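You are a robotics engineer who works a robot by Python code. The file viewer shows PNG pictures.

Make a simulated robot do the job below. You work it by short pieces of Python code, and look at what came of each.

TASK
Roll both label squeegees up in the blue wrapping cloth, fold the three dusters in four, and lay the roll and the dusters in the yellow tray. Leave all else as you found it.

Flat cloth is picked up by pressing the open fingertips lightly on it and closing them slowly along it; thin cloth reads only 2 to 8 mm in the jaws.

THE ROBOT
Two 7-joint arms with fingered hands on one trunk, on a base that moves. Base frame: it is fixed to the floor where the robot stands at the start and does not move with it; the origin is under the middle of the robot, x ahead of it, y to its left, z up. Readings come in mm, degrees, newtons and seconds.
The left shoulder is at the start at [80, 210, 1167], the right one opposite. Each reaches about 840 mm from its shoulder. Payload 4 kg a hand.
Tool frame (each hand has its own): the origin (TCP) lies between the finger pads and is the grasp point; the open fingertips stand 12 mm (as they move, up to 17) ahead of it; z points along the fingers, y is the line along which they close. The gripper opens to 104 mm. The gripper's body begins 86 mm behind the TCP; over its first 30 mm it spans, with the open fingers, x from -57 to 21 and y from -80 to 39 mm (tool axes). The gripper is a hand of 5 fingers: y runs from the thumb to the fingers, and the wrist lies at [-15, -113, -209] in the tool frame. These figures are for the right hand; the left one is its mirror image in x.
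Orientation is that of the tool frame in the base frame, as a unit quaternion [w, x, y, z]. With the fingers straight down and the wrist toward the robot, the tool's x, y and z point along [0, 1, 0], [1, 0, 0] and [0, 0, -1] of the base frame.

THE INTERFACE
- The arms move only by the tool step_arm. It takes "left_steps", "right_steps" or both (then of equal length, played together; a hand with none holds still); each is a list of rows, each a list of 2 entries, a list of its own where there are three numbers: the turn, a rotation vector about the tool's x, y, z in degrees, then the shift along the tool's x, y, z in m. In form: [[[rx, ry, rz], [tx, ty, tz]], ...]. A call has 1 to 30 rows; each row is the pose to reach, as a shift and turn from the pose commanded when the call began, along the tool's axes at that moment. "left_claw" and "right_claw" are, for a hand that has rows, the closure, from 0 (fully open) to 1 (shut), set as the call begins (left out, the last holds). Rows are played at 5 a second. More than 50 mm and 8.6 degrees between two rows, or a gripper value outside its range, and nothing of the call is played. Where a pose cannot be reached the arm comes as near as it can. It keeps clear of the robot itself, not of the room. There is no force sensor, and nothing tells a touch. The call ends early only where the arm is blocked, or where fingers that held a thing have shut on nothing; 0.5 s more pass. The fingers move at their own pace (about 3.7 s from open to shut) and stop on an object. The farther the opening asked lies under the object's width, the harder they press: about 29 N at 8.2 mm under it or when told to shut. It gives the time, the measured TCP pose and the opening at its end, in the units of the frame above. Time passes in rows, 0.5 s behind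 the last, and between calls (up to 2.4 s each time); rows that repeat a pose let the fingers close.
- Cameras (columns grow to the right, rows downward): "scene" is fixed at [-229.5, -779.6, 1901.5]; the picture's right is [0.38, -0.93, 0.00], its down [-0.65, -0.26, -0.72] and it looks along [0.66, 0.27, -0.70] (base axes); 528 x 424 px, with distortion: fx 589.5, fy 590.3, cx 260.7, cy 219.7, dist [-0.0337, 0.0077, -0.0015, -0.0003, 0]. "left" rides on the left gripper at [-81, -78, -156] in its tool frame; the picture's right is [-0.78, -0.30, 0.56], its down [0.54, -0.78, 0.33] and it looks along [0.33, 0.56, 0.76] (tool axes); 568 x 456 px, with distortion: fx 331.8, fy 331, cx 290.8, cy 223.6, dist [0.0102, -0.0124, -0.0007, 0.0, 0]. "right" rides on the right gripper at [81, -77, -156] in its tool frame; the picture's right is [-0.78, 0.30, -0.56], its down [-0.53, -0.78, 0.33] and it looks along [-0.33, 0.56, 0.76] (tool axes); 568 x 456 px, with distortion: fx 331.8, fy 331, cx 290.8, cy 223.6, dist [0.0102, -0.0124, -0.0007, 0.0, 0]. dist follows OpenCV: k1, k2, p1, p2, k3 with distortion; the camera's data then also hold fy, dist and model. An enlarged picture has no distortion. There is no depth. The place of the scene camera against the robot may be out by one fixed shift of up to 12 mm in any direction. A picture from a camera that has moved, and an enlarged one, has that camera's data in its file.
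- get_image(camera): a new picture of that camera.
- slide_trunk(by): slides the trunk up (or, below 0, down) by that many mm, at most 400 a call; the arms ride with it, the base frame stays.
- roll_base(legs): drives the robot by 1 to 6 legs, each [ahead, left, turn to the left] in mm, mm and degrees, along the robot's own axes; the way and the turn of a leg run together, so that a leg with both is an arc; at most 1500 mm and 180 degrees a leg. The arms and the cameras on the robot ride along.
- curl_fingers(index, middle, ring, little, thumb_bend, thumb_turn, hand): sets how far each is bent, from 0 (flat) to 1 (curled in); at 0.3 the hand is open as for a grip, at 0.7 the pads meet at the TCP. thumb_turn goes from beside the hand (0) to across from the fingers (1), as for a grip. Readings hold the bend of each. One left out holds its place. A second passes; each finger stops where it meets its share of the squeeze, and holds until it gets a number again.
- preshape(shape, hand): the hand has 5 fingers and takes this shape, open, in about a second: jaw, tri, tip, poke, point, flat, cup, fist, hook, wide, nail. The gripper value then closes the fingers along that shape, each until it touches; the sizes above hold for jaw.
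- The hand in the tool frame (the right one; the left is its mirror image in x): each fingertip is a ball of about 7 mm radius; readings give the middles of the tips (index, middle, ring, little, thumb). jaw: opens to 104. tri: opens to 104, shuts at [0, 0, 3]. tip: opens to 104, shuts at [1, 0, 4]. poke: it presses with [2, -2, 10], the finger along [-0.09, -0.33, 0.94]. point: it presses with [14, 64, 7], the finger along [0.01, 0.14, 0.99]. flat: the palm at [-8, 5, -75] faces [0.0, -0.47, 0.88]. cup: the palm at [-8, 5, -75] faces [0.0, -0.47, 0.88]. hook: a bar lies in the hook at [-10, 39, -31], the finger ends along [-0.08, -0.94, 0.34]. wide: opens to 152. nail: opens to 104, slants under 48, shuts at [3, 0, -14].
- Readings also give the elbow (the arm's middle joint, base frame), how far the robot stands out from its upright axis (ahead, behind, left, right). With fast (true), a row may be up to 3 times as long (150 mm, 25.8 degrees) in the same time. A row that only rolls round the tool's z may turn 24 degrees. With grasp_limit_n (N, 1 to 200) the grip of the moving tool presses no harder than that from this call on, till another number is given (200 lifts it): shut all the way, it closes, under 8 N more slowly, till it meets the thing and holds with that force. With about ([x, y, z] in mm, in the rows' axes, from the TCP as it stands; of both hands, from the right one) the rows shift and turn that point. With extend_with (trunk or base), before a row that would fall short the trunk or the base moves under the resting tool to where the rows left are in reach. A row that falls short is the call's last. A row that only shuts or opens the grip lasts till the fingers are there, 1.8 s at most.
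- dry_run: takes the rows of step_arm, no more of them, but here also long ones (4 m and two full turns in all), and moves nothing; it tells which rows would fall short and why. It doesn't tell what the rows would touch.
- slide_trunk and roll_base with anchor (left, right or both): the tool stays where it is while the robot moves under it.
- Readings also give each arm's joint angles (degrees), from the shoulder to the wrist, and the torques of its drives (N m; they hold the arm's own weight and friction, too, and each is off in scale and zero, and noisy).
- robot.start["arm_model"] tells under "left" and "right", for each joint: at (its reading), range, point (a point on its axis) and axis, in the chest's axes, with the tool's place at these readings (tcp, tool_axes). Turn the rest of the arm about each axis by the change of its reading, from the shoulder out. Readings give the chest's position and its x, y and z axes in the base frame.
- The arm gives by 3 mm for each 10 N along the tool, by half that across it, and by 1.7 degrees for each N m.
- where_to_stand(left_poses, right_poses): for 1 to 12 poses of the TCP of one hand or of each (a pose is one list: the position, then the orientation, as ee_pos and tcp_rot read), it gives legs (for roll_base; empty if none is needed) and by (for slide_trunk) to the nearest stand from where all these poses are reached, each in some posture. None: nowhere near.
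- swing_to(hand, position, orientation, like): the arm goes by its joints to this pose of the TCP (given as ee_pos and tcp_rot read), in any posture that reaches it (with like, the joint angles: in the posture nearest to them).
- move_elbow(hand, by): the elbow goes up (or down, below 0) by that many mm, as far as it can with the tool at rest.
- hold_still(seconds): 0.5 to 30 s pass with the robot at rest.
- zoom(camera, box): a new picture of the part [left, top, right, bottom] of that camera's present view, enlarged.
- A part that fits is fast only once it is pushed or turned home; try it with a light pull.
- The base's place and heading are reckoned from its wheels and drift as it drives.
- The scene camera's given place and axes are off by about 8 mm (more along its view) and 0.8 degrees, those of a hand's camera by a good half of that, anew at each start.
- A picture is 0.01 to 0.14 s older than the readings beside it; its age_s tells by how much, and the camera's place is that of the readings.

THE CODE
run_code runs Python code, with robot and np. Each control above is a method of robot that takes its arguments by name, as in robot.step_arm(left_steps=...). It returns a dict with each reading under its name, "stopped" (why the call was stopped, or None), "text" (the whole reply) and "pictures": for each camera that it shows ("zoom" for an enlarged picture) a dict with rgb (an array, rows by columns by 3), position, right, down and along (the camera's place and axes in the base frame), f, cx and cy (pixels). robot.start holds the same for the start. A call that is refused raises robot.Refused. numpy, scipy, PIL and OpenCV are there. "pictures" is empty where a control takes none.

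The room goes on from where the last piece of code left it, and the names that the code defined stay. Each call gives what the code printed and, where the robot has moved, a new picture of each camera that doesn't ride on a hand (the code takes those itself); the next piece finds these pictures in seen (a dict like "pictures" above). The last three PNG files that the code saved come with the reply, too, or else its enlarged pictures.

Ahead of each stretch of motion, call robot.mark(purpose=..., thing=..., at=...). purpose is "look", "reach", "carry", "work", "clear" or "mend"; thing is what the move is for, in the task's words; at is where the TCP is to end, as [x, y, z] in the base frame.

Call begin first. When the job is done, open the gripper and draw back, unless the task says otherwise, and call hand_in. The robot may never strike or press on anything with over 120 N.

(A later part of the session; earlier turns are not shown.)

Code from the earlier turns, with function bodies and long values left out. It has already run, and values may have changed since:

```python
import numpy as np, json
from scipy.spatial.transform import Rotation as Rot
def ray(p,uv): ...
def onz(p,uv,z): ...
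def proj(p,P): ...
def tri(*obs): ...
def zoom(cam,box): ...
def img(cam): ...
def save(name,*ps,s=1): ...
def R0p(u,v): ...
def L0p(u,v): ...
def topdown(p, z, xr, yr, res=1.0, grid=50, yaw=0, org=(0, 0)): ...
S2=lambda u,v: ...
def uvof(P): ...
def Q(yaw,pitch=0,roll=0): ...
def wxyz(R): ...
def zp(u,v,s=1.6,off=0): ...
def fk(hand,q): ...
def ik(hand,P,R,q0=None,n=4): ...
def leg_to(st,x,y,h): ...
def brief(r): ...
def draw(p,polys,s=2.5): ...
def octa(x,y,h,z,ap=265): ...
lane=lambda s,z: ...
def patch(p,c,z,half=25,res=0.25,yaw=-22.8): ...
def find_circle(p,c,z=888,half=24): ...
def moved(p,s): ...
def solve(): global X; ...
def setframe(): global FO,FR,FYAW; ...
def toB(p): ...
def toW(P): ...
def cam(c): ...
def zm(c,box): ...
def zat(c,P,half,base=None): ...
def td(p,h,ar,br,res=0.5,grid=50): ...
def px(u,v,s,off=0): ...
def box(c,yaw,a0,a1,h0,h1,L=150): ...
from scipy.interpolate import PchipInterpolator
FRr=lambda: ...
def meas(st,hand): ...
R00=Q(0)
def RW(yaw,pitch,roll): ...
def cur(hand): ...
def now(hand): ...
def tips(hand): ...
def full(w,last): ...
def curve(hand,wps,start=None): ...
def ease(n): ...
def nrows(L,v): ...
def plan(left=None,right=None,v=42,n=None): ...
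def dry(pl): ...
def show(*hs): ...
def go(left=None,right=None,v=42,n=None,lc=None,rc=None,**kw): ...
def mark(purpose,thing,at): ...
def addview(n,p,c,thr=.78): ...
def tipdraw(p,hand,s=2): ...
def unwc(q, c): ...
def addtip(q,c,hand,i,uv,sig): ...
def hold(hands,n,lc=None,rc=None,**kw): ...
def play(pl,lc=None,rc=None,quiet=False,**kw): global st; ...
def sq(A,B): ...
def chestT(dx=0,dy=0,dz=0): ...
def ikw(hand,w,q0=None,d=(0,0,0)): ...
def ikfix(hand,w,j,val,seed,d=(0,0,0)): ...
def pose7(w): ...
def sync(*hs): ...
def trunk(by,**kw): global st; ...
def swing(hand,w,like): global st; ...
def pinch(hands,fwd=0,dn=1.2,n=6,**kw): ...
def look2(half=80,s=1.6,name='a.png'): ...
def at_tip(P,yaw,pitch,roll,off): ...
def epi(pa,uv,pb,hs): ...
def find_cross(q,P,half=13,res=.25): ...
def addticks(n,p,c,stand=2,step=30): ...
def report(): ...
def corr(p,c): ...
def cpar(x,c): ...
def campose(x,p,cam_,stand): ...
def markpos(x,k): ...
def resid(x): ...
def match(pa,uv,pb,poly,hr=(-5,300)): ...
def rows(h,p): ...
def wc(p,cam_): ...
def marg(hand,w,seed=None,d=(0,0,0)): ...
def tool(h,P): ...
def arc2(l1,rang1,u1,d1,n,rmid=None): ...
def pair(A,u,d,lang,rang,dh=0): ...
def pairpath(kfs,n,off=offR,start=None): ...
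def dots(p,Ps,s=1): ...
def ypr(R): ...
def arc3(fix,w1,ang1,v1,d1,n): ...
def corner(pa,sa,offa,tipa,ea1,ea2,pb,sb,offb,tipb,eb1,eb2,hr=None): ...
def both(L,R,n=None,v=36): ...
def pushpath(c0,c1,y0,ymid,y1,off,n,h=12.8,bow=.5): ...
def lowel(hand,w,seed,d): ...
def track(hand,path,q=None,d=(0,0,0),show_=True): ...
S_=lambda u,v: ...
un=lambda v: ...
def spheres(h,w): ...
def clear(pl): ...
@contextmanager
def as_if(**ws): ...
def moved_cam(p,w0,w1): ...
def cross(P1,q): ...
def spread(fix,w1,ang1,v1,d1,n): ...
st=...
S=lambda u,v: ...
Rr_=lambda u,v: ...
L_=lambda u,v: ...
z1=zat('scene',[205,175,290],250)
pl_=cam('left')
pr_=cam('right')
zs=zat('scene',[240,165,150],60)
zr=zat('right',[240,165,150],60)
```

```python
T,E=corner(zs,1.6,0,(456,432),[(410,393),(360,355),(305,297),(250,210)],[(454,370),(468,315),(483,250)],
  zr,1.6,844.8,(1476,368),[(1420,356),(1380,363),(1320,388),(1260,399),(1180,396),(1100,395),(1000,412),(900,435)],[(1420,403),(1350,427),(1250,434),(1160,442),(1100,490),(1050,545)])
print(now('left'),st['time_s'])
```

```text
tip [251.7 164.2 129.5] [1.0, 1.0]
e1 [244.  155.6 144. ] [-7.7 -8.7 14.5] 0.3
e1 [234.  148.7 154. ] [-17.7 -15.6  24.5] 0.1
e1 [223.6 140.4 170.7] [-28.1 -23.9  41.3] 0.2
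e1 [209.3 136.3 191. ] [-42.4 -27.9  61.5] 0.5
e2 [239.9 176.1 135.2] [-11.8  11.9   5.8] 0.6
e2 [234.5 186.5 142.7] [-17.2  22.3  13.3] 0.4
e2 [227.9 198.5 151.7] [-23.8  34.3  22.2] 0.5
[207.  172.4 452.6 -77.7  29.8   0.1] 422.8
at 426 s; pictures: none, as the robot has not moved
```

```python
def ori(zh,zel,yel,hand):
    "yaw,pitch,roll from the heading and elevation of the fingers and the elevation of the closing line (index side up)"
    z=np.array([np.cos(np.radians(zh))*np.cos(np.radians(zel)),np.sin(np.radians(zh))*np.cos(np.radians(zel)),np.sin(np.radians(zel))])
    s=1 if hand=='right' else -1
    return [zh-90*s,yel,s*(90+zel)]
o=ori(104,10,16,'right');print(o,RW(*o).as_matrix().T.round(2))
w=at_tip([241,167.5,144],*o,[0,0,3]);print(w,marg('right',w))
z_=RW(*o).apply([0,0,1.])
w0=np.r_[w[:3]-55*z_,o]
pl=plan(right=[w0,w],v=26)
r=dry(pl);print(len(pl['right']),'short' in r['text'],clear(pl)[-1]);track('right',pl['right'][::2]);
print(w[:3]+RW(*o).apply([-15,-113,-209.]))
```

```text
[14, 16, 100] [[ 0.  -0.2  1. ]
 [ 1.  -0.  -0.1]
 [ 0.   1.   0.2]]
[240.9 164.5 143.5  14.   16.  100. ] (39, array([ 68.,  19., -69.,  76., 122., -51.,  -6.]), array([-181.,  -50.,  116.]))
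every row is in reach
right fingertips at the last pose, as now bent (base frame): [[690.0, -513.0, 1031.0], [693.0, -513.0, 1014.0], [692.0, -513.0, 998.0], [683.0, -510.0, 980.0], [708.0, -472.0, 1027.0]]
11 False 269.0
right lowest elbow [-181.  -43.  114.] last [-181.  -43.  114.] [ 66.  18. -66.  76. 120. -52.  -5.]
[119.4 -35.4  99.2]
at 426 s; pictures: scene
```

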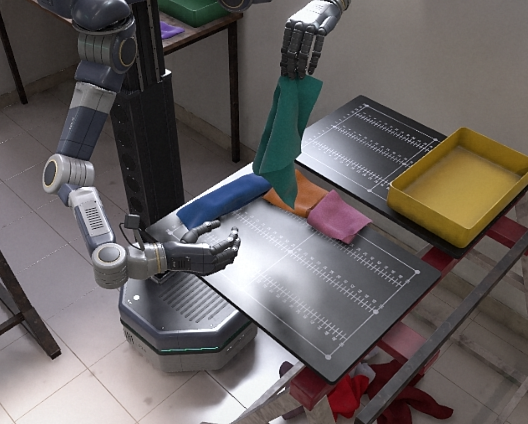

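```python
import warnings
from scipy.spatial.transform import Slerp
def eul(R):
    with warnings.catch_warnings():
        warnings.simplefilter('ignore');y,r_,p=(R*R00.inv()).as_euler('ZXY',degrees=True)
    return [y,-p,r_]
def axes(z,y):
    z=np.array(z,float);z/=np.linalg.norm(z);y=np.array(y,float);y-=z*(y@z);y/=np.linalg.norm(y)
    return Rot.from_matrix(np.c_[np.cross(y,z),y,z])
def hd(h,e): return np.array([np.cos(np.radians(h))*np.cos(np.radians(e)),np.sin(np.radians(h))*np.cos(np.radians(e)),np.sin(np.radians(e))])
def splan(hand,wps,v=40,n=None):
    "path through poses, turning by the shortest way between them"
    P=np.array([cur(hand)]+[np.array(w,float) for w in wps]);Rs=Rot.concatenate([RW(*p[3:6]) for p in P])
    ang=np.degrees((Rs[:-1].inv()*Rs[1:]).magnitude());seg=np.maximum(np.maximum(np.linalg.norm(np.diff(P[:,:3],axis=0),axis=1),ang*5.5),1e-3)
    s=np.r_[0,np.cumsum(seg)];n=n or nrows(s[-1]*1.05,v);t=np.clip(ease(n)*s[-1],0,s[-1])
    pos=PchipInterpolator(s,P[:,:3],axis=0)(t) if len(P)>2 else P[0,:3]+np.outer(t/s[-1],P[1,:3]-P[0,:3])
    return np.array([np.r_[p,eul(R)] for p,R in zip(pos,Slerp(s,Rs)(t))])
R=axes(hd(104,9),hd(14,16));o=eul(R);print(o,RW(*o).as_matrix().T.round(2))
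w=at_tip([241,167.5,144],*o,[0,0,3]);print(w,marg('right',w),w[:3]+R.apply([-15,-113,-209.]))
w0=np.r_[w[:3]-55*R.apply([0,0,1.]),o]
pl={'right':splan('right',[w0,w],v=26)}
r=dry(pl);print(len(pl['right']),'short' in r['text'],clear(pl)[-1]);track('right',pl['right'][::2]);
```

```text
[np.float64(132.91416141467536), np.float64(120.16657549304745), np.float64(71.86224763411478)] [[-0.2 -0.2  0.9]
 [ 0.9  0.2  0.3]
 [-0.2  1.   0.2]]
[241.7 164.6 143.5 132.9 120.2  71.9] (29, array([ 41.,  30., -47.,  51., 135., -75., -30.]), array([-105.,  -53.,  135.])) [188.4 -54.1  66.2]
every row is in reach
right fingertips at the last pose, as now bent (base frame): [[695.0, -512.0, 1038.0], [697.0, -517.0, 1021.0], [696.0, -522.0, 1006.0], [685.0, -526.0, 989.0], [702.0, -471.0, 1020.0]]
11 False 278.0
right lowest elbow [-104.  -59.  137.] last [-104.  -59.  137.] [ 43.  31. -50.  51. 138. -75. -31.]
at 426 s; pictures: scene
```

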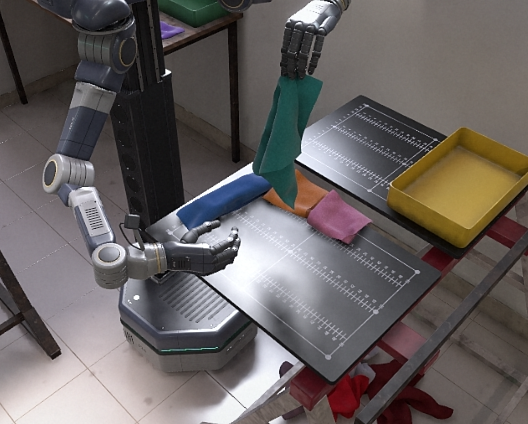

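```python
R=axes(hd(104,6),hd(14,15));o=eul(R)
w=at_tip([241,167.5,144],*o,[0,0,3]);w0=np.r_[w[:3]-55*R.apply([0,0,1.]),o]
pl={'right':splan('right',[w0,w],v=26)}
mark('reach','teal duster',w);play(pl)
print(tips('right'))
zs=zat('scene',[240,165,150],60);zr=zat('right',[240,165,145],45)
save('a.png',zs,zr,s=1.6)
```

```text
t=428.9 right now [241.5 164.8 142.4 -54.2 -67.7 105.6] err [-0.2  0.2 -1.3] open 29.8
[[260.2 172.9 154.1]
 [264.2 174.9 138.1]
 [269.3 174.5 122.1]
 [276.7 165.5 105.3]
 [218.8 163.1 137.5]]
at 429 s; pictures: scene, a.png
```

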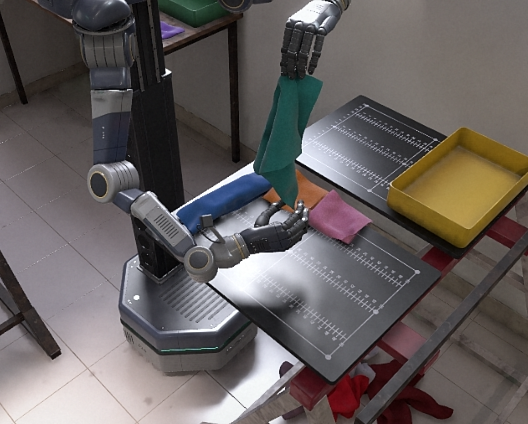

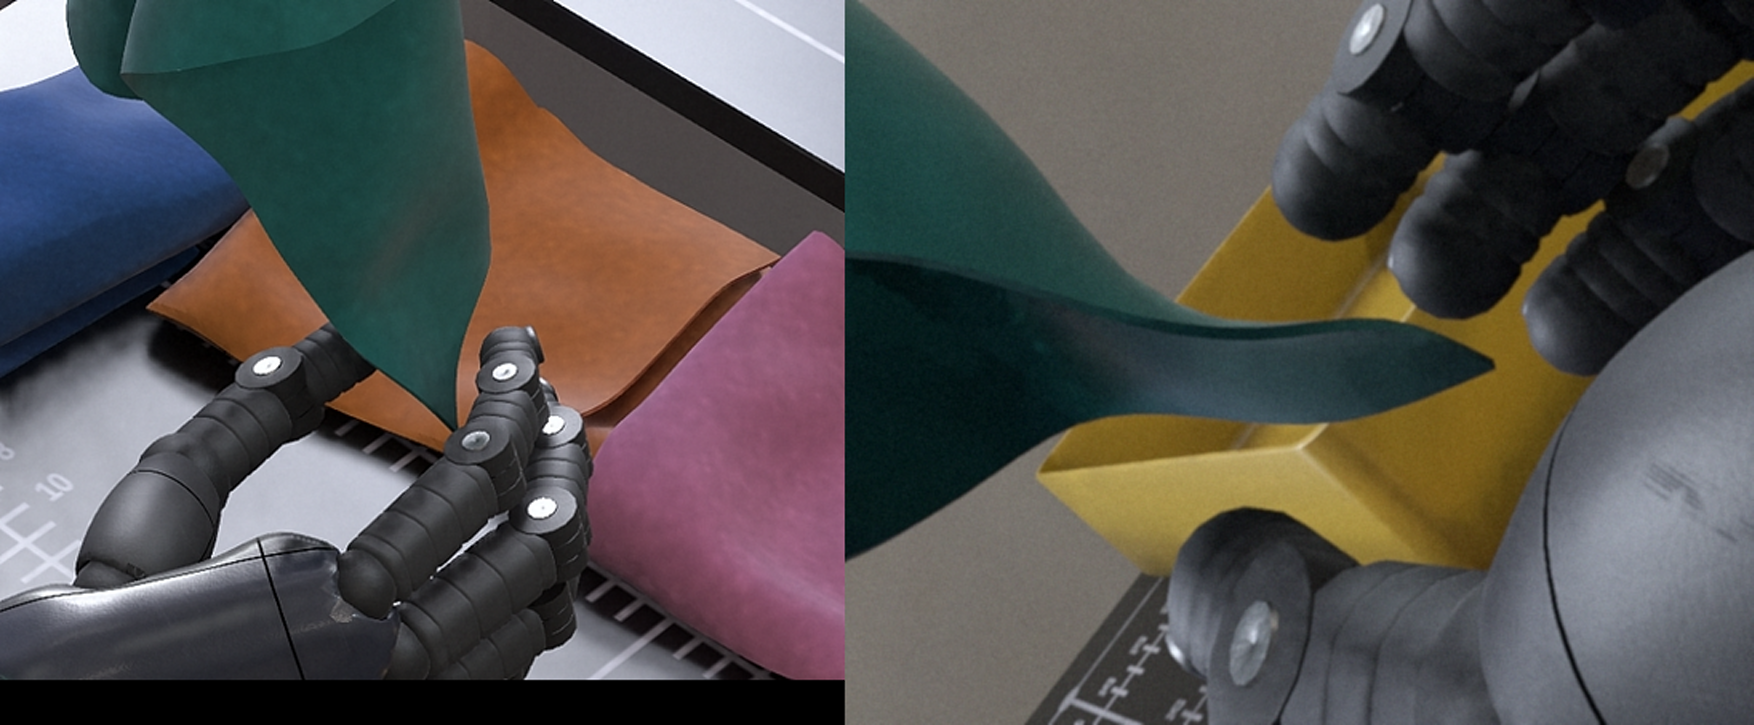

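```python
T,e=tri((zs,px(459,428,1.6)),(zr,px(1495,366,1.6,844.8)));print(T,e,tool('right',T))
w2=w+[-1,0,1,0,0,0]
mark('reach','teal duster',w2);play({'right':np.array([w2]*6)},rc=1,grasp_limit_n=14)
zs=zat('scene',[240,165,150],60);zr=zat('right',[240,165,145],45)
save('a.png',zs,zr,s=1.6);save('b.png',zat('scene',[205,175,290],200),s=1.7)
```

```text
[252.4 164.5 130.1] [1.6, 1.6] [-14.1   7.2  -4.2]
t=430.8 right now [240.7 164.7 143.7 -54.2 -67.7 105.6] err [-0.   0.1 -1. ] open 0.0
at 432 s; pictures: scene, a.png, b.png
```

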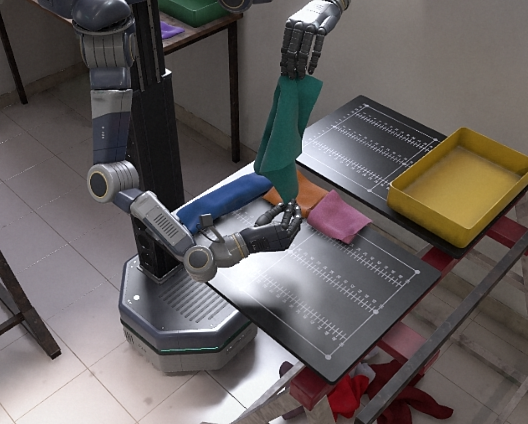

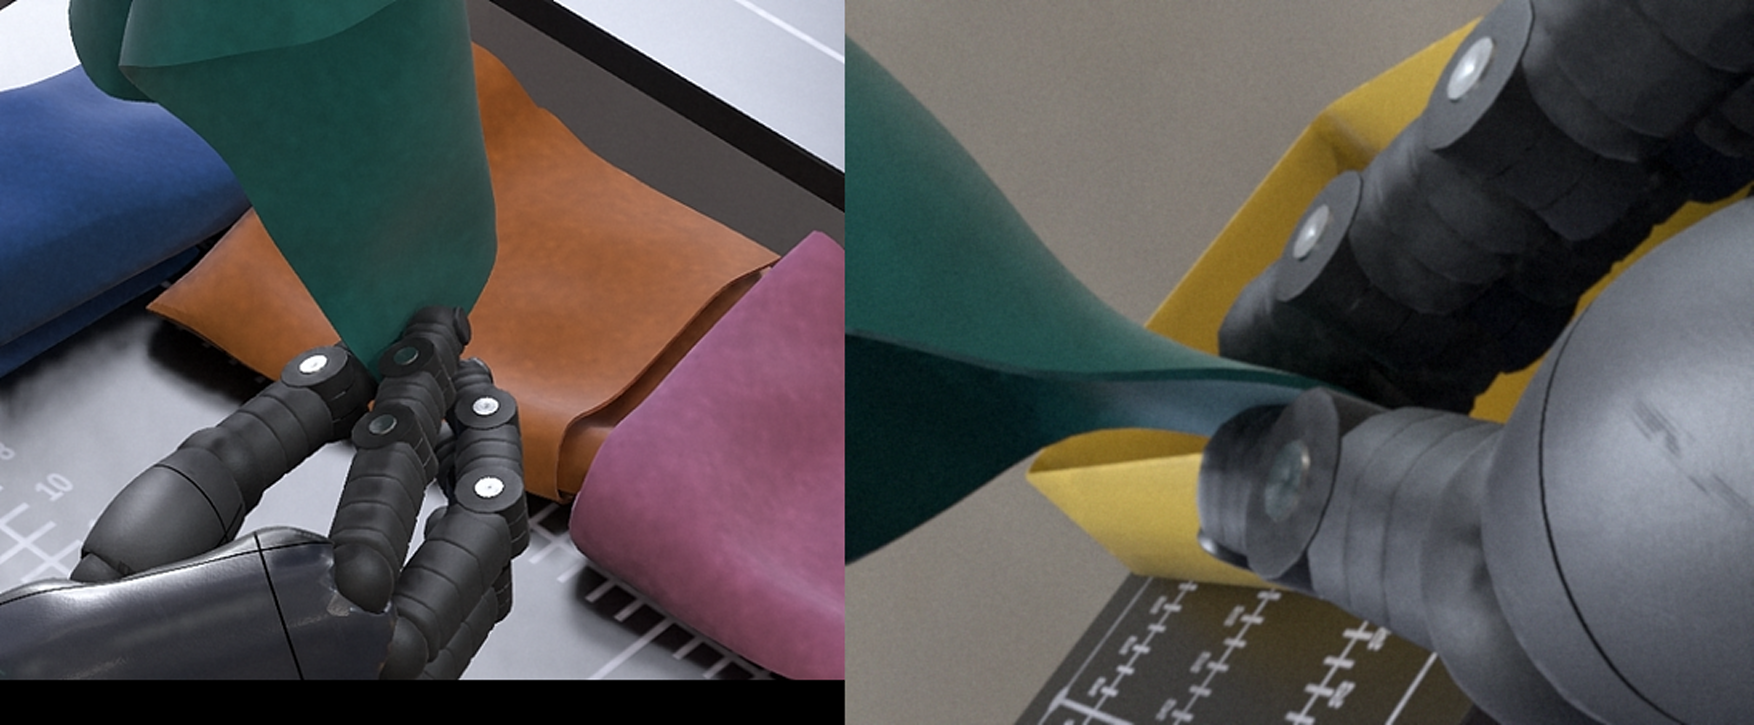

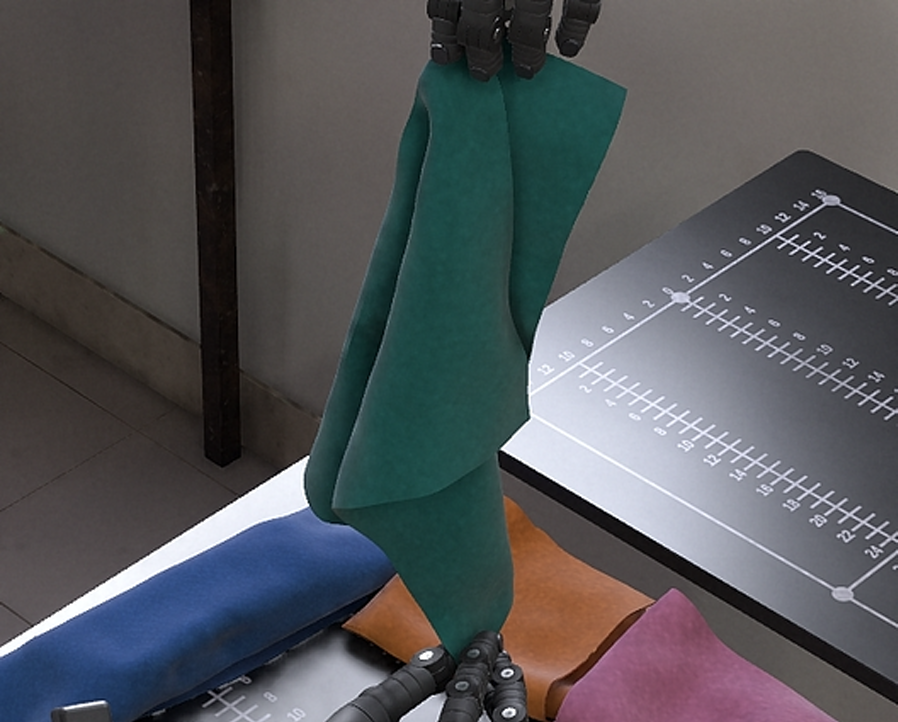

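```python
for o in ([110,24,-25],[100,24,-25],[90,24,-25],[100,24,-10]): print(o,marg('right',np.array([150,150,412]+o,float)))
n=24;t=ease(n)
r0,l0=cur('right'),cur('left');r1=np.array([150,150,412,100,24,-22.]);l1=np.array([205,266,168,-45,0,-78.])
v0=l0[:3]-r0[:3];v1=l1[:3]-r1[:3];d0,d1=np.linalg.norm(v0),np.linalg.norm(v1)
th=np.arctan2(v0[1],v0[2])+(np.arctan2(v1[1],v1[2])-np.arctan2(v0[1],v0[2]))*t;ea=v0[0]/d0+(v1[0]/d1-v0[0]/d0)*t
V=np.c_[ea,np.sqrt(1-ea**2)*np.sin(th),np.sqrt(1-ea**2)*np.cos(th)]*(d0+(d1-d0)*t**.6)[:,None]
M=(r0[:3]+l0[:3])/2+np.outer(t,(r1[:3]+l1[:3]-r0[:3]-l0[:3])/2)
RR=Slerp([0,1],Rot.concatenate([RW(*r0[3:]),RW(*r1[3:])]))(np.clip(t,0,1));RL=Slerp([0,1],Rot.concatenate([RW(*l0[3:]),RW(*l1[3:])]))(np.clip(t,0,1))
pl={'right':np.c_[M-V/2,[eul(x) for x in RR]],'left':np.c_[M+V/2,[eul(x) for x in RL]]}
print(np.round(pl['right'][::3]),np.round(pl['left'][::3]))
r=dry(pl);print('short' in r['text'],clear(pl));track('right',pl['right'][::2]);track('left',pl['left'][::2]);
```

```text
[110, 24, -25] (25, array([ 49.,  82., -47.,  86., 130., -90., -71.]), array([  -8., -178.,  348.]))
[100, 24, -25] (25, array([ 47.,  76., -38.,  94., 117., -90., -58.]), array([  -5., -164.,  312.]))
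[90, 24, -25] (24, array([ 44.,  71., -31., 101., 105., -91., -46.]), array([  -0., -147.,  289.]))
[100, 24, -10] (23, array([ 47.,  82., -45.,  85., 125., -92., -51.]), array([   2., -169.,  347.]))
[[239. 160. 146. 121. 108.  73.]
 [228. 120. 158. 100.  82.  64.]
 [215.  80. 188.  90.  66.  51.]
 [202.  55. 232.  87.  57.  37.]
 [190.  48. 283.  87.  49.  22.]
 [177.  61. 334.  89.  42.   8.]
 [165.  93. 377.  93.  35.  -6.]
 [153. 135. 406.  98.  27. -18.]] [[205. 181. 453. -78.  30.  -1.]
 [206. 229. 439. -77.  30. -10.]
 [206. 280. 406. -76.  29. -21.]
 [206. 316. 360. -74.  28. -32.]
 [206. 333. 306. -72.  26. -43.]
 [206. 331. 253. -69.  24. -54.]
 [206. 310. 206. -64.  19. -65.]
 [205. 278. 175. -52.   7. -75.]]
every row is in reach
left fingertips at the last pose, as now bent (base frame): [[792.0, -494.0, 1053.0], [796.0, -494.0, 1037.0], [804.0, -501.0, 1023.0], [807.0, -516.0, 1010.0], [805.0, -490.0, 1049.0]]
right fingertips at the last pose, as now bent (base frame): [[721.0, -402.0, 1291.0], [718.0, -415.0, 1295.0], [711.0, -427.0, 1304.0], [706.0, -437.0, 1321.0], [707.0, -405.0, 1287.0]]
False [273. 269. 264. 259. 255. 251. 248. 245. 244. 243. 242. 239. 237. 237.
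 236. 234. 234. 234. 235. 237. 239. 241. 243. 244.]
right lowest elbow [-107.  -65.  138.] last [   6. -146.  300.] [ 43.  74. -33.  91. 114. -95. -54.]
left lowest elbow [ -1. 605. 265.] last [ -1. 605. 265.] [ 24.  64. -83.  44. 149. -77. -21.]
at 432 s; pictures: scene
```

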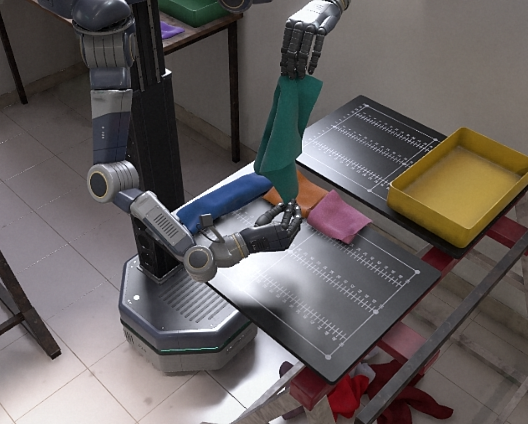

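```python
mark('work','teal duster',pl['right'][-1]);play(pl)
z1=zat('scene',[175,200,270],230);pl_=cam('left');pr_=cam('right')
save('a.png',z1,s=1.7);save('b.png',pl_,pr_,s=1.6)
```

```text
t=437.1 right now [150.8 150.2 411.8 100.3  23.9 -21.5] err [ 0.8  0.2 -0.2] open 0.0
t=437.1 left now [206.3 265.  165.9 -43.7  -1.2 -77.9] err [ 1.3 -1.  -2.1] open 0.0
at 438 s; pictures: scene, a.png, b.png
```

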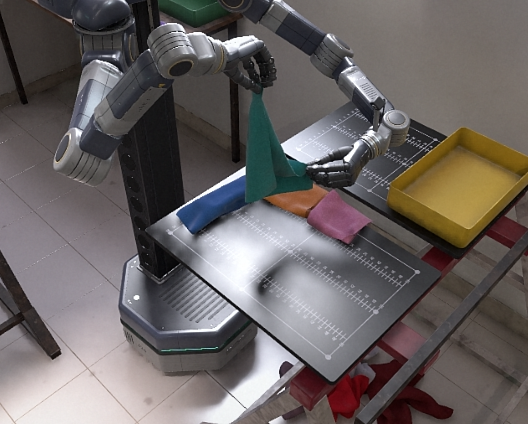

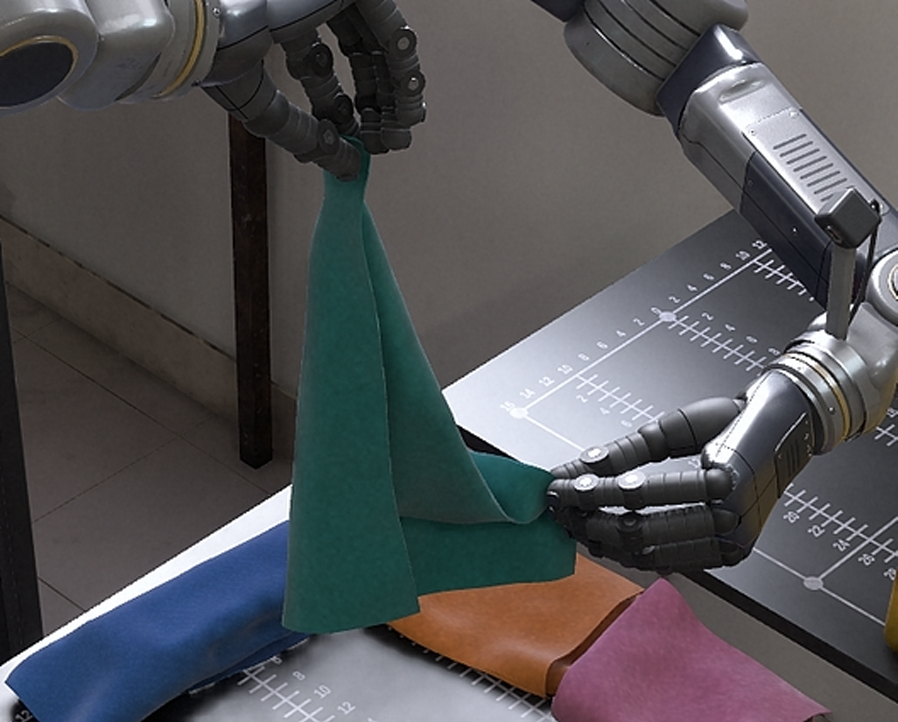

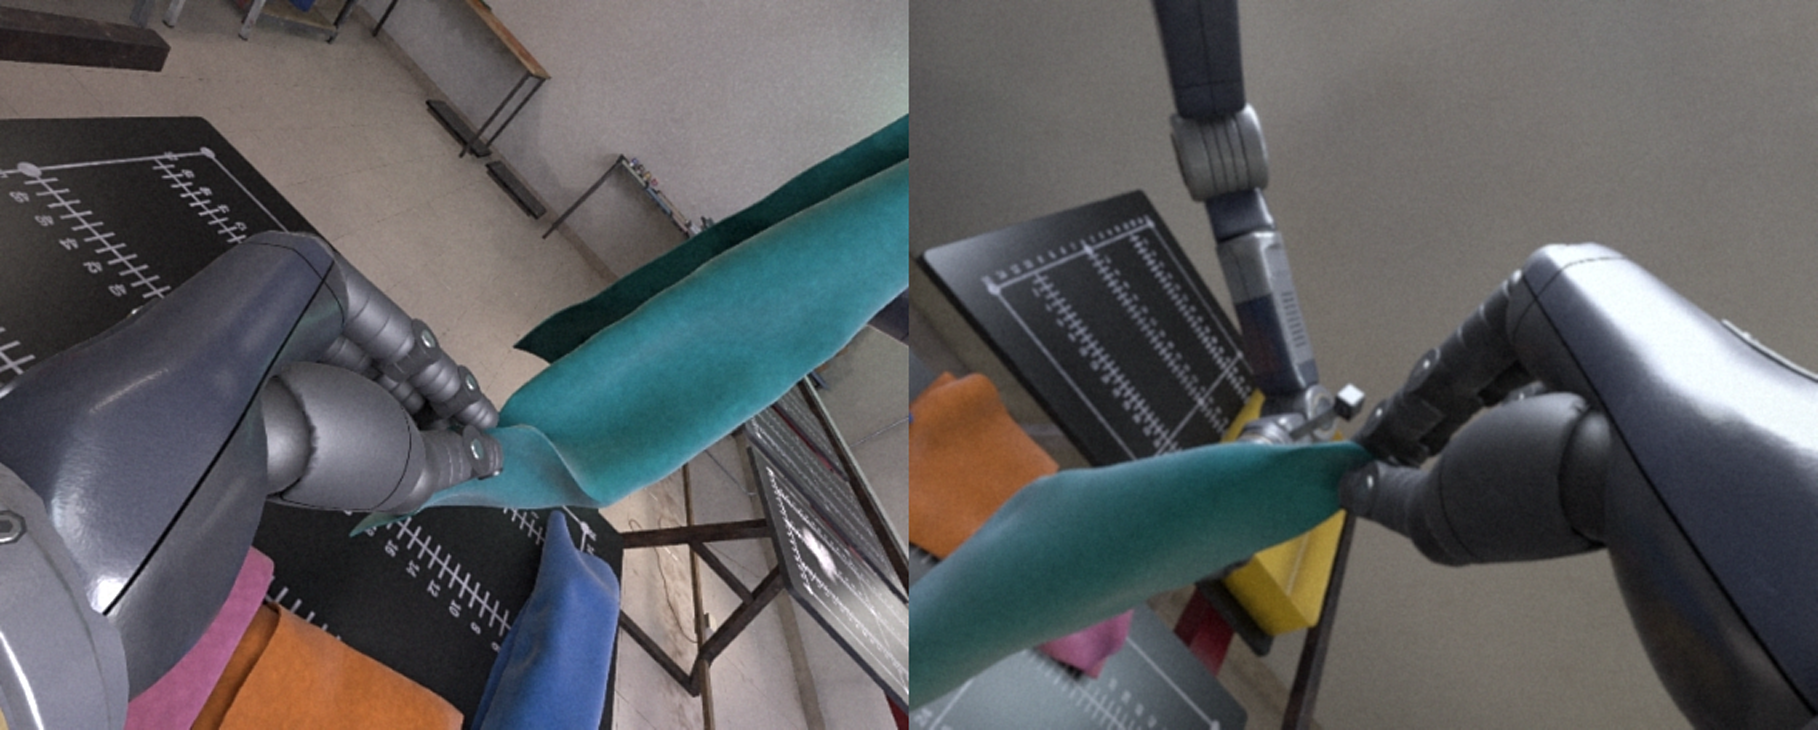

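```python
print(tri((z1,px(420,610,1.7)),(pl_,px(513,348,1.6))))
c=cur('left');z_=RW(*c[3:]).apply([0,0,1.])
pl={'left':np.array([np.r_[c[:3]-z_*d,c[3:]] for d in (0,0,1,4,9,14,16)])}
mark('clear','teal duster',pl['left'][-1]);play(pl,lc=.72)
```

```text
(array([203.6, 151.1, 150.2]), [0.6, 0.6])
t=441.1 left now [217.6 275.9 169.7 -43.3  -1.6 -77.8] err [ 1.5 -1.1 -1.6] open 28.2
at 441 s; pictures: scene
```

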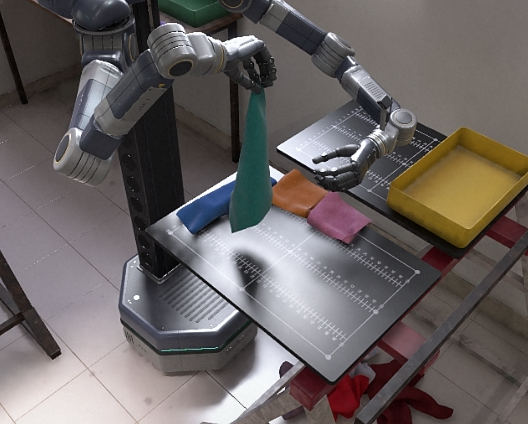

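```python
z1=zat('scene',[160,160,230],200);pl_=cam('left');pr_=cam('right')
save('a.png',z1,s=1.7);save('b.png',pl_,pr_,s=1.6)
```

```text
at 443 s; pictures: a.png, b.png
```

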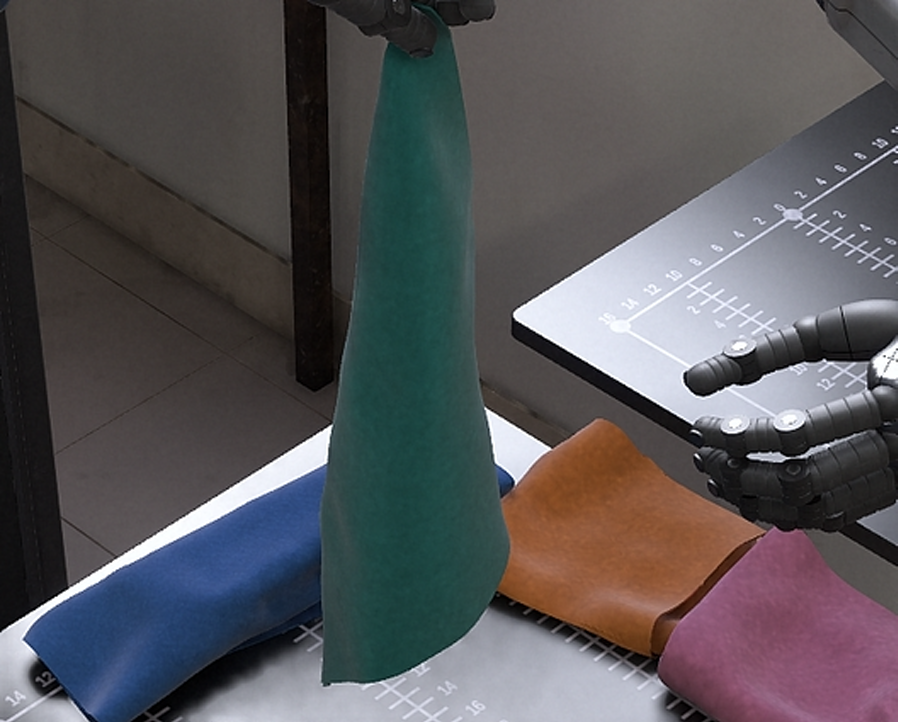

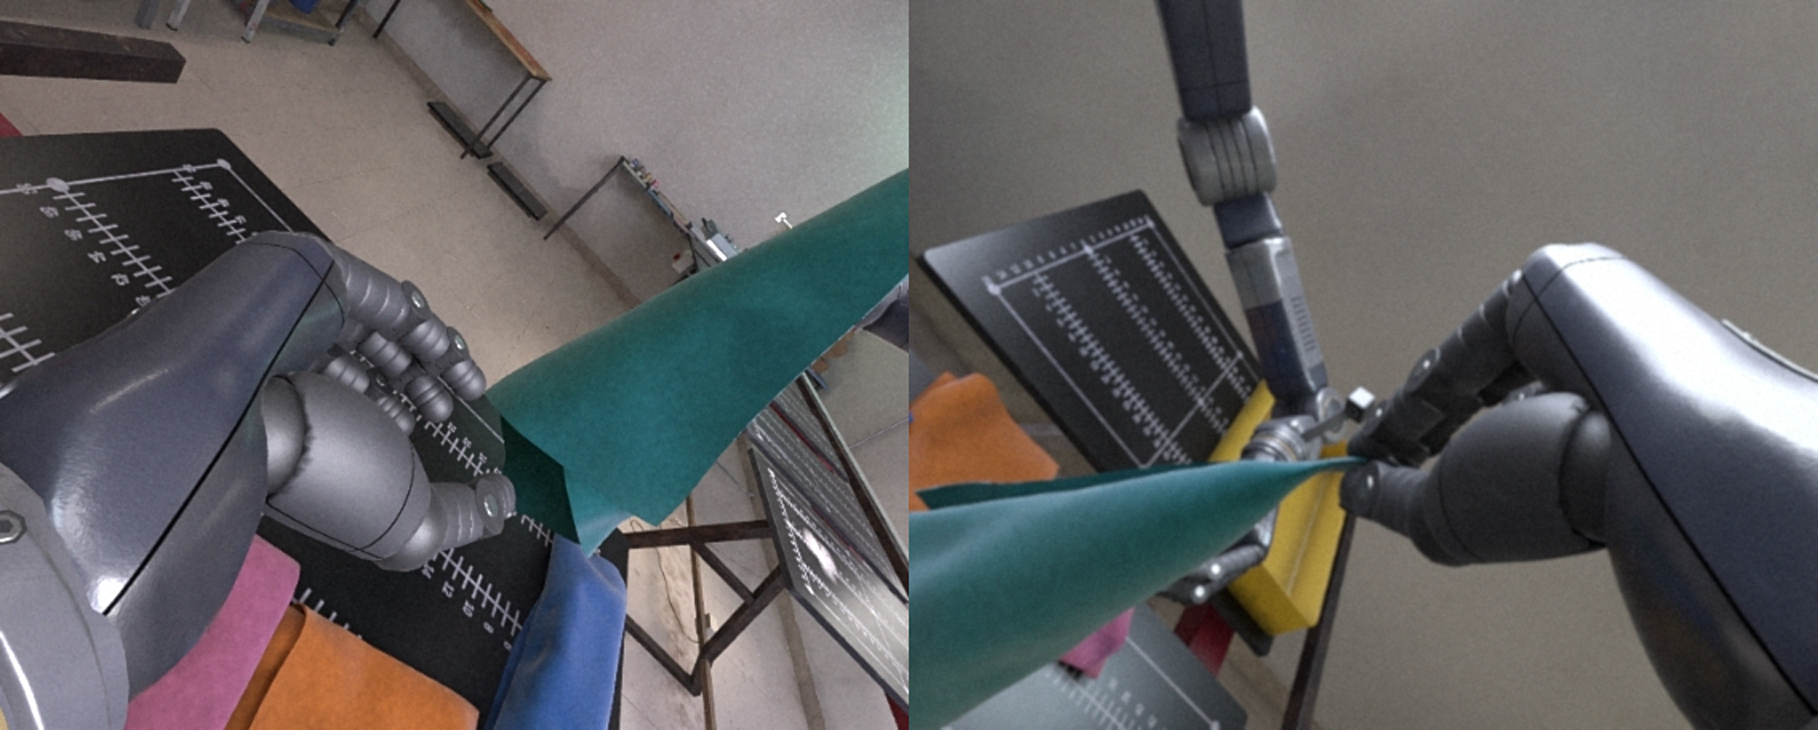

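```python
print(tri((pl_,px(657,526,1.6)),(pr_,px(917,492,1.6,909))))
zl=zat('left',[135,165,160],75);zr=zm('right',[0,230,160,358])
save('a.png',zl,zr,s=1.6);save('b.png',zat('scene',[140,150,150],100),s=1.7)
```

```text
(array([ 96.2, 191.1, 155.2]), [0.3, 0.3])
at 446 s; pictures: a.png, b.png
```

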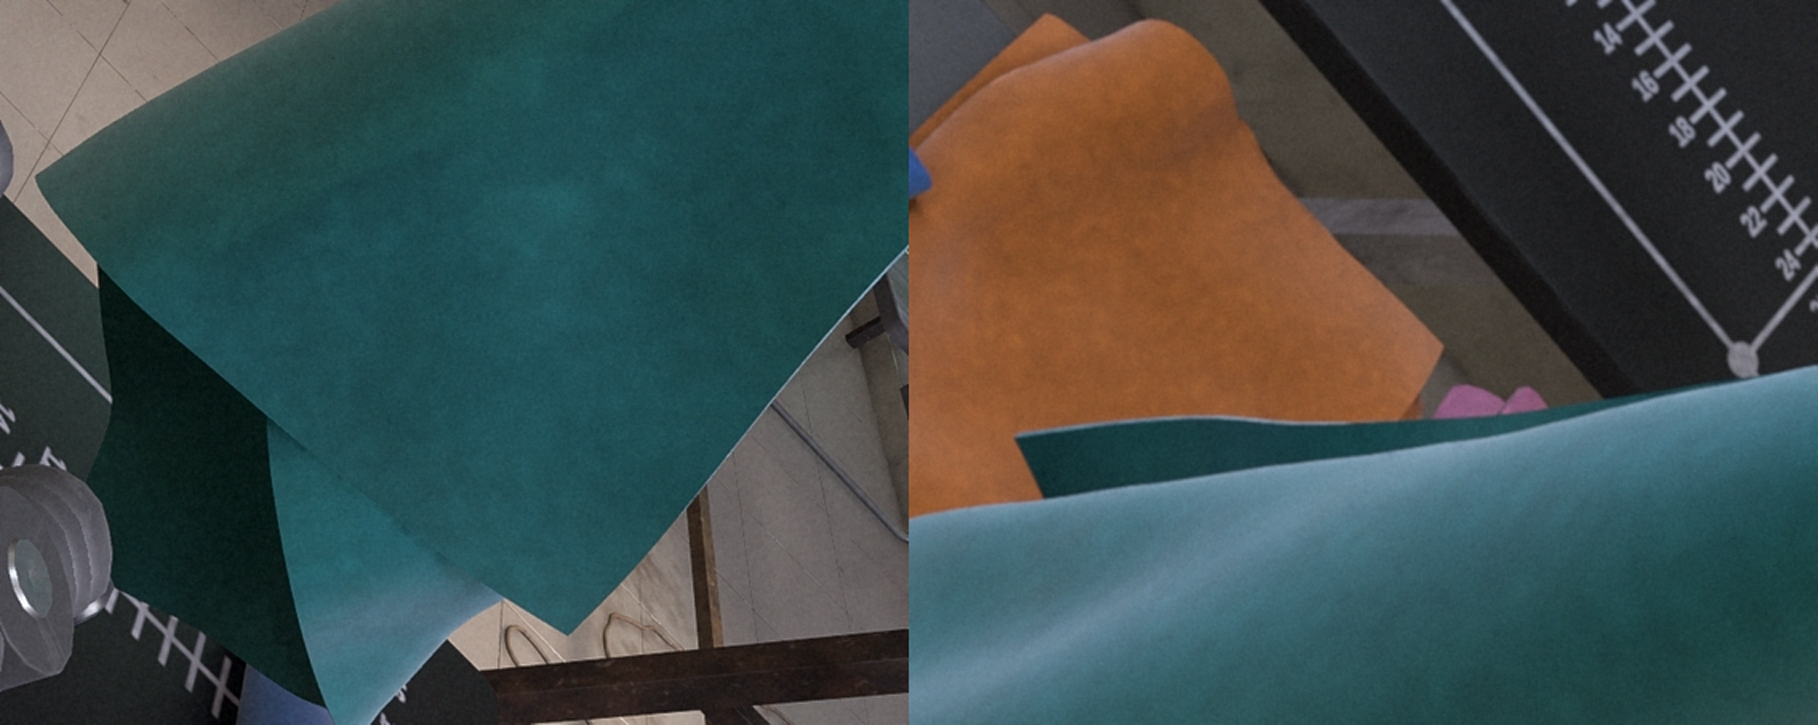

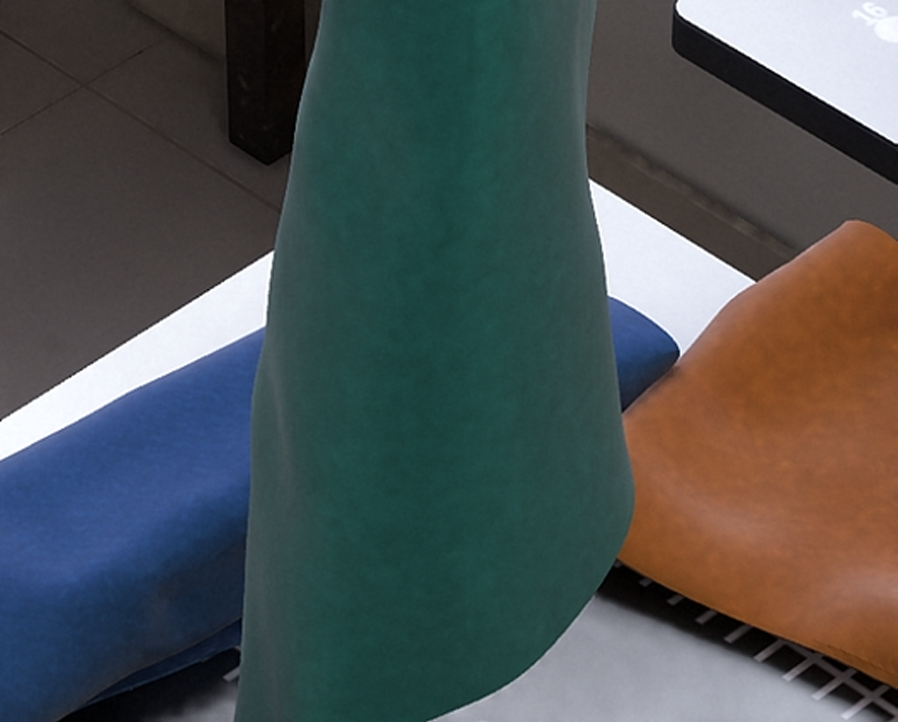

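```python
n=13
pl={'right':splan('right',[[165,125,412,55,24,-22]],n=n),'left':splan('left',[[175,280,168,-10,0,-80],[128,256,168,22,0,-82]],n=n)}
r=dry(pl);print('short' in r['text'],clear(pl)[-1],marg('right',pl['right'][-1]));track('left',pl['left'][::2]);
if 'short' not in r['text']:
    mark('reach','teal duster',pl['left'][-1]);play(pl)
```

```text
every row is in reach
left fingertips at the last pose, as now bent (base frame): [[815.0, -443.0, 1054.0], [817.0, -443.0, 1038.0], [823.0, -443.0, 1022.0], [838.0, -445.0, 1008.0], [816.0, -398.0, 1049.0]]
right fingertips at the last pose, as now bent (base frame): [[691.0, -409.0, 1290.0], [680.0, -418.0, 1295.0], [666.0, -421.0, 1304.0], [656.0, -425.0, 1321.0], [680.0, -402.0, 1287.0]]
False 258.0 (30, array([ 55.,  78., -38., 117.,  84., -80., -10.]), array([ -34., -192.,  323.]))
left lowest elbow [-257.  548.  114.] last [-290.  590.  135.] [ 107.   25. -143.  116.  -13.  -13.  113.]
t=449.6 right now [165.9 125.4 411.7  55.1  23.8 -21.8] err [ 0.9  0.4 -0.3] open 0.0
t=449.6 left now [129.  253.4 166.3  23.   -0.9 -81.8] err [ 1.  -2.6 -1.7] open 28.2
at 450 s; pictures: scene
```

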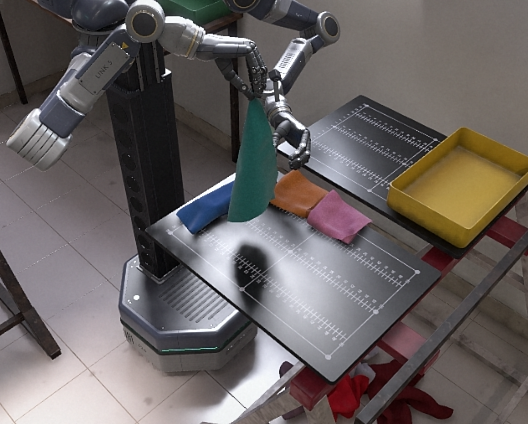

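```python
zs=zat('scene',[155,185,165],80);zl=zat('left',[155,185,165],65);pl_=cam('left');pr_=cam('right')
save('a.png',zs,zl,s=1.6);save('b.png',pl_,pr_,s=1.6)
```

```text
at 451 s; pictures: a.png, b.png
```

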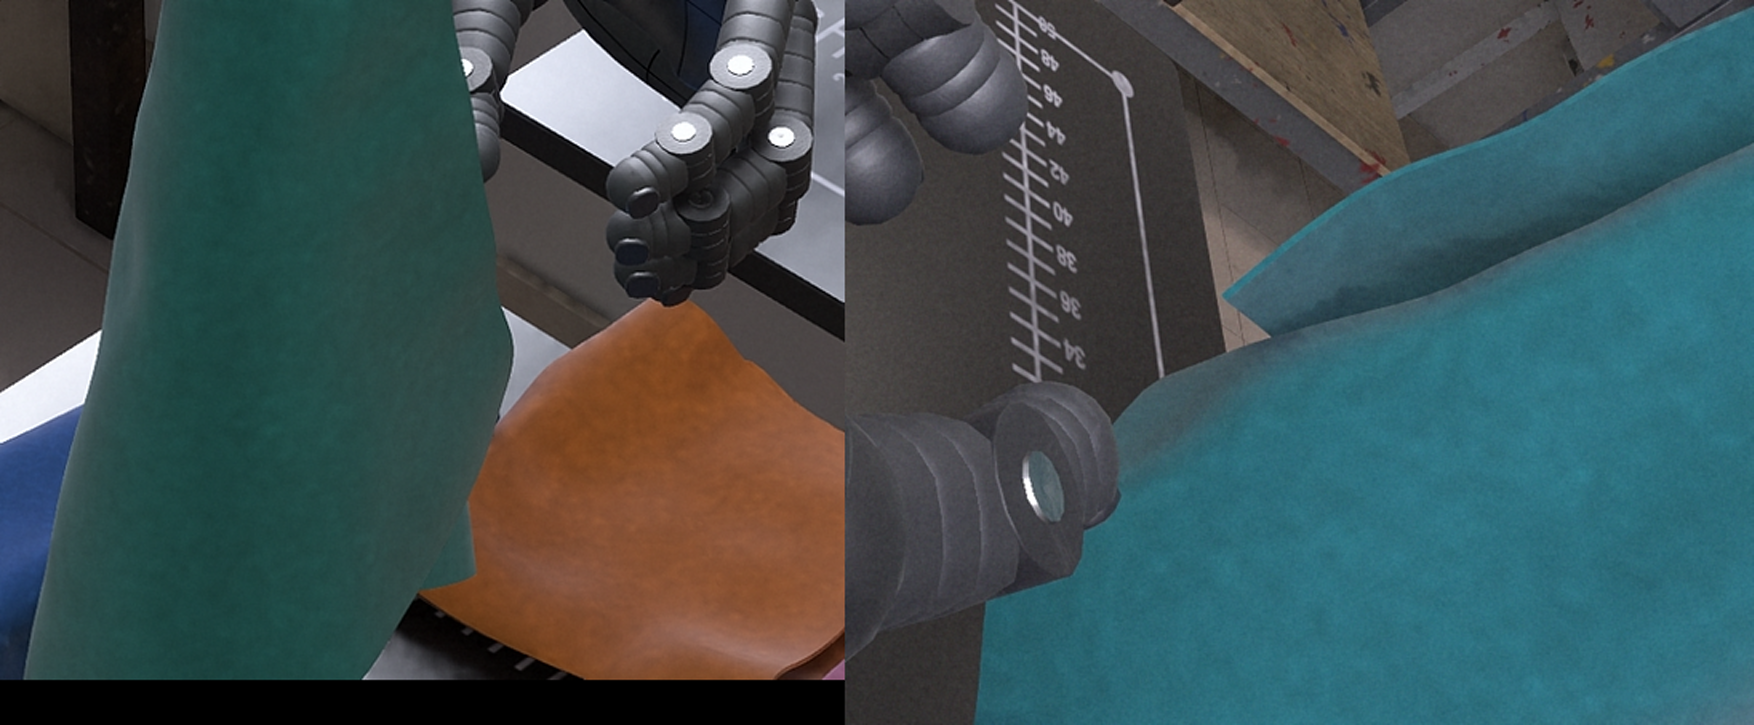

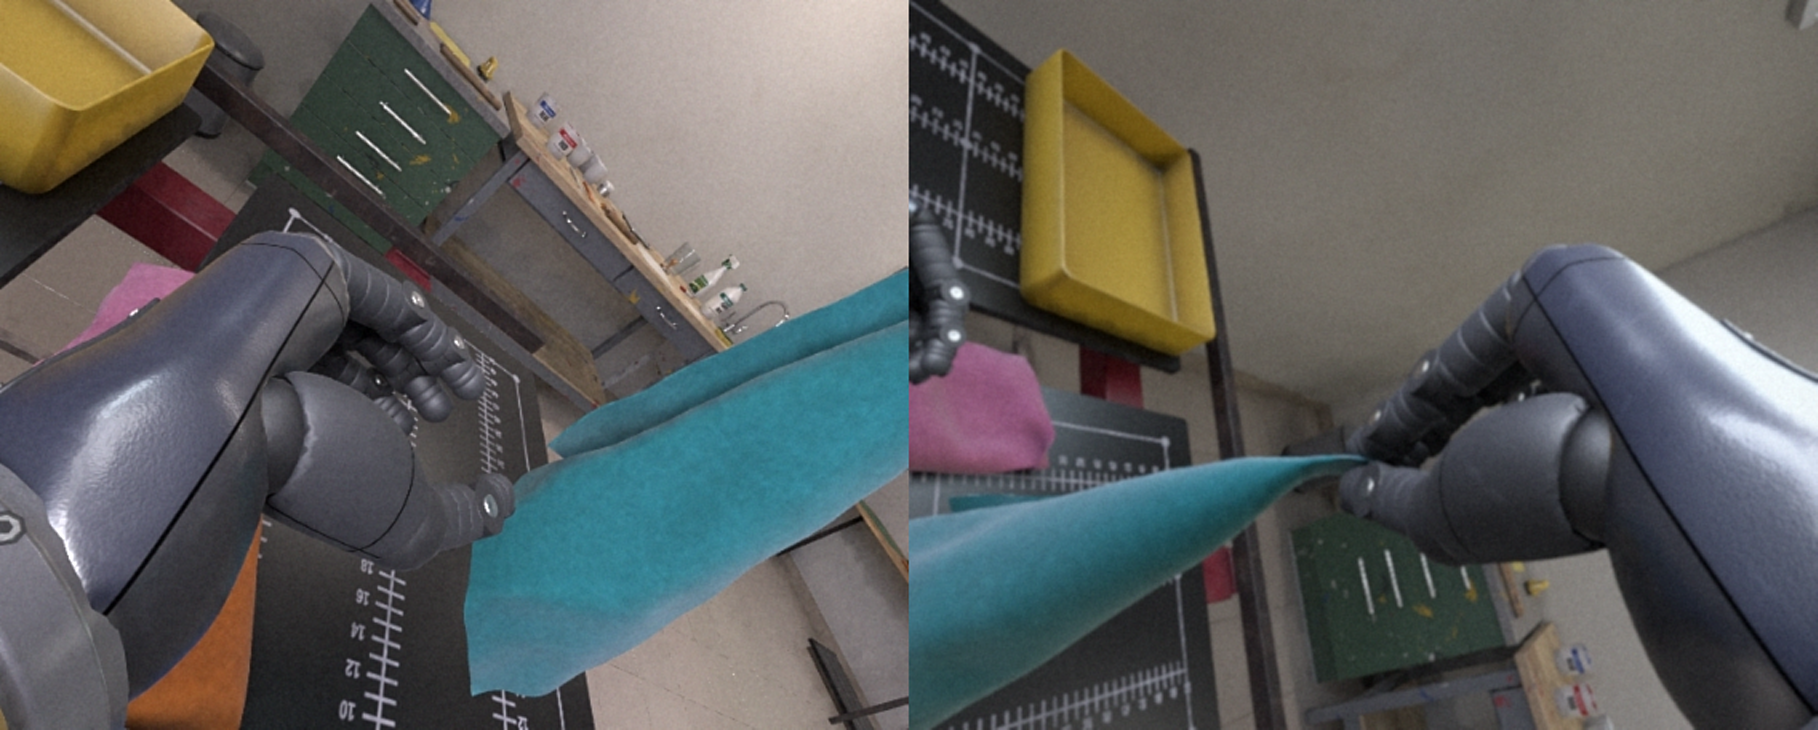

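```python
zr=zm('right',[0,250,160,378]);zl=zat('left',[160,180,165],65)
save('a.png',zl,zr,s=1.6)
print(tri((pl_,px(549,446,1.6)),(pr_,px(948,497,1.6,909))))
print(st['left_joint angles'],toW(np.array(st['left_elbow'])),zl['position'],zr['position'])
```

```text
(array([171.3, 188.4, 156.5]), [0.1, 0.1])
[60.5, 53.4, -131.4, 115.8, 123.8, 41.4, 6.7] [-135.2  690.5  232.4] [  1.3 356.  267.8] [  0.4  82.9 481.3]
at 451 s; pictures: a.png
```

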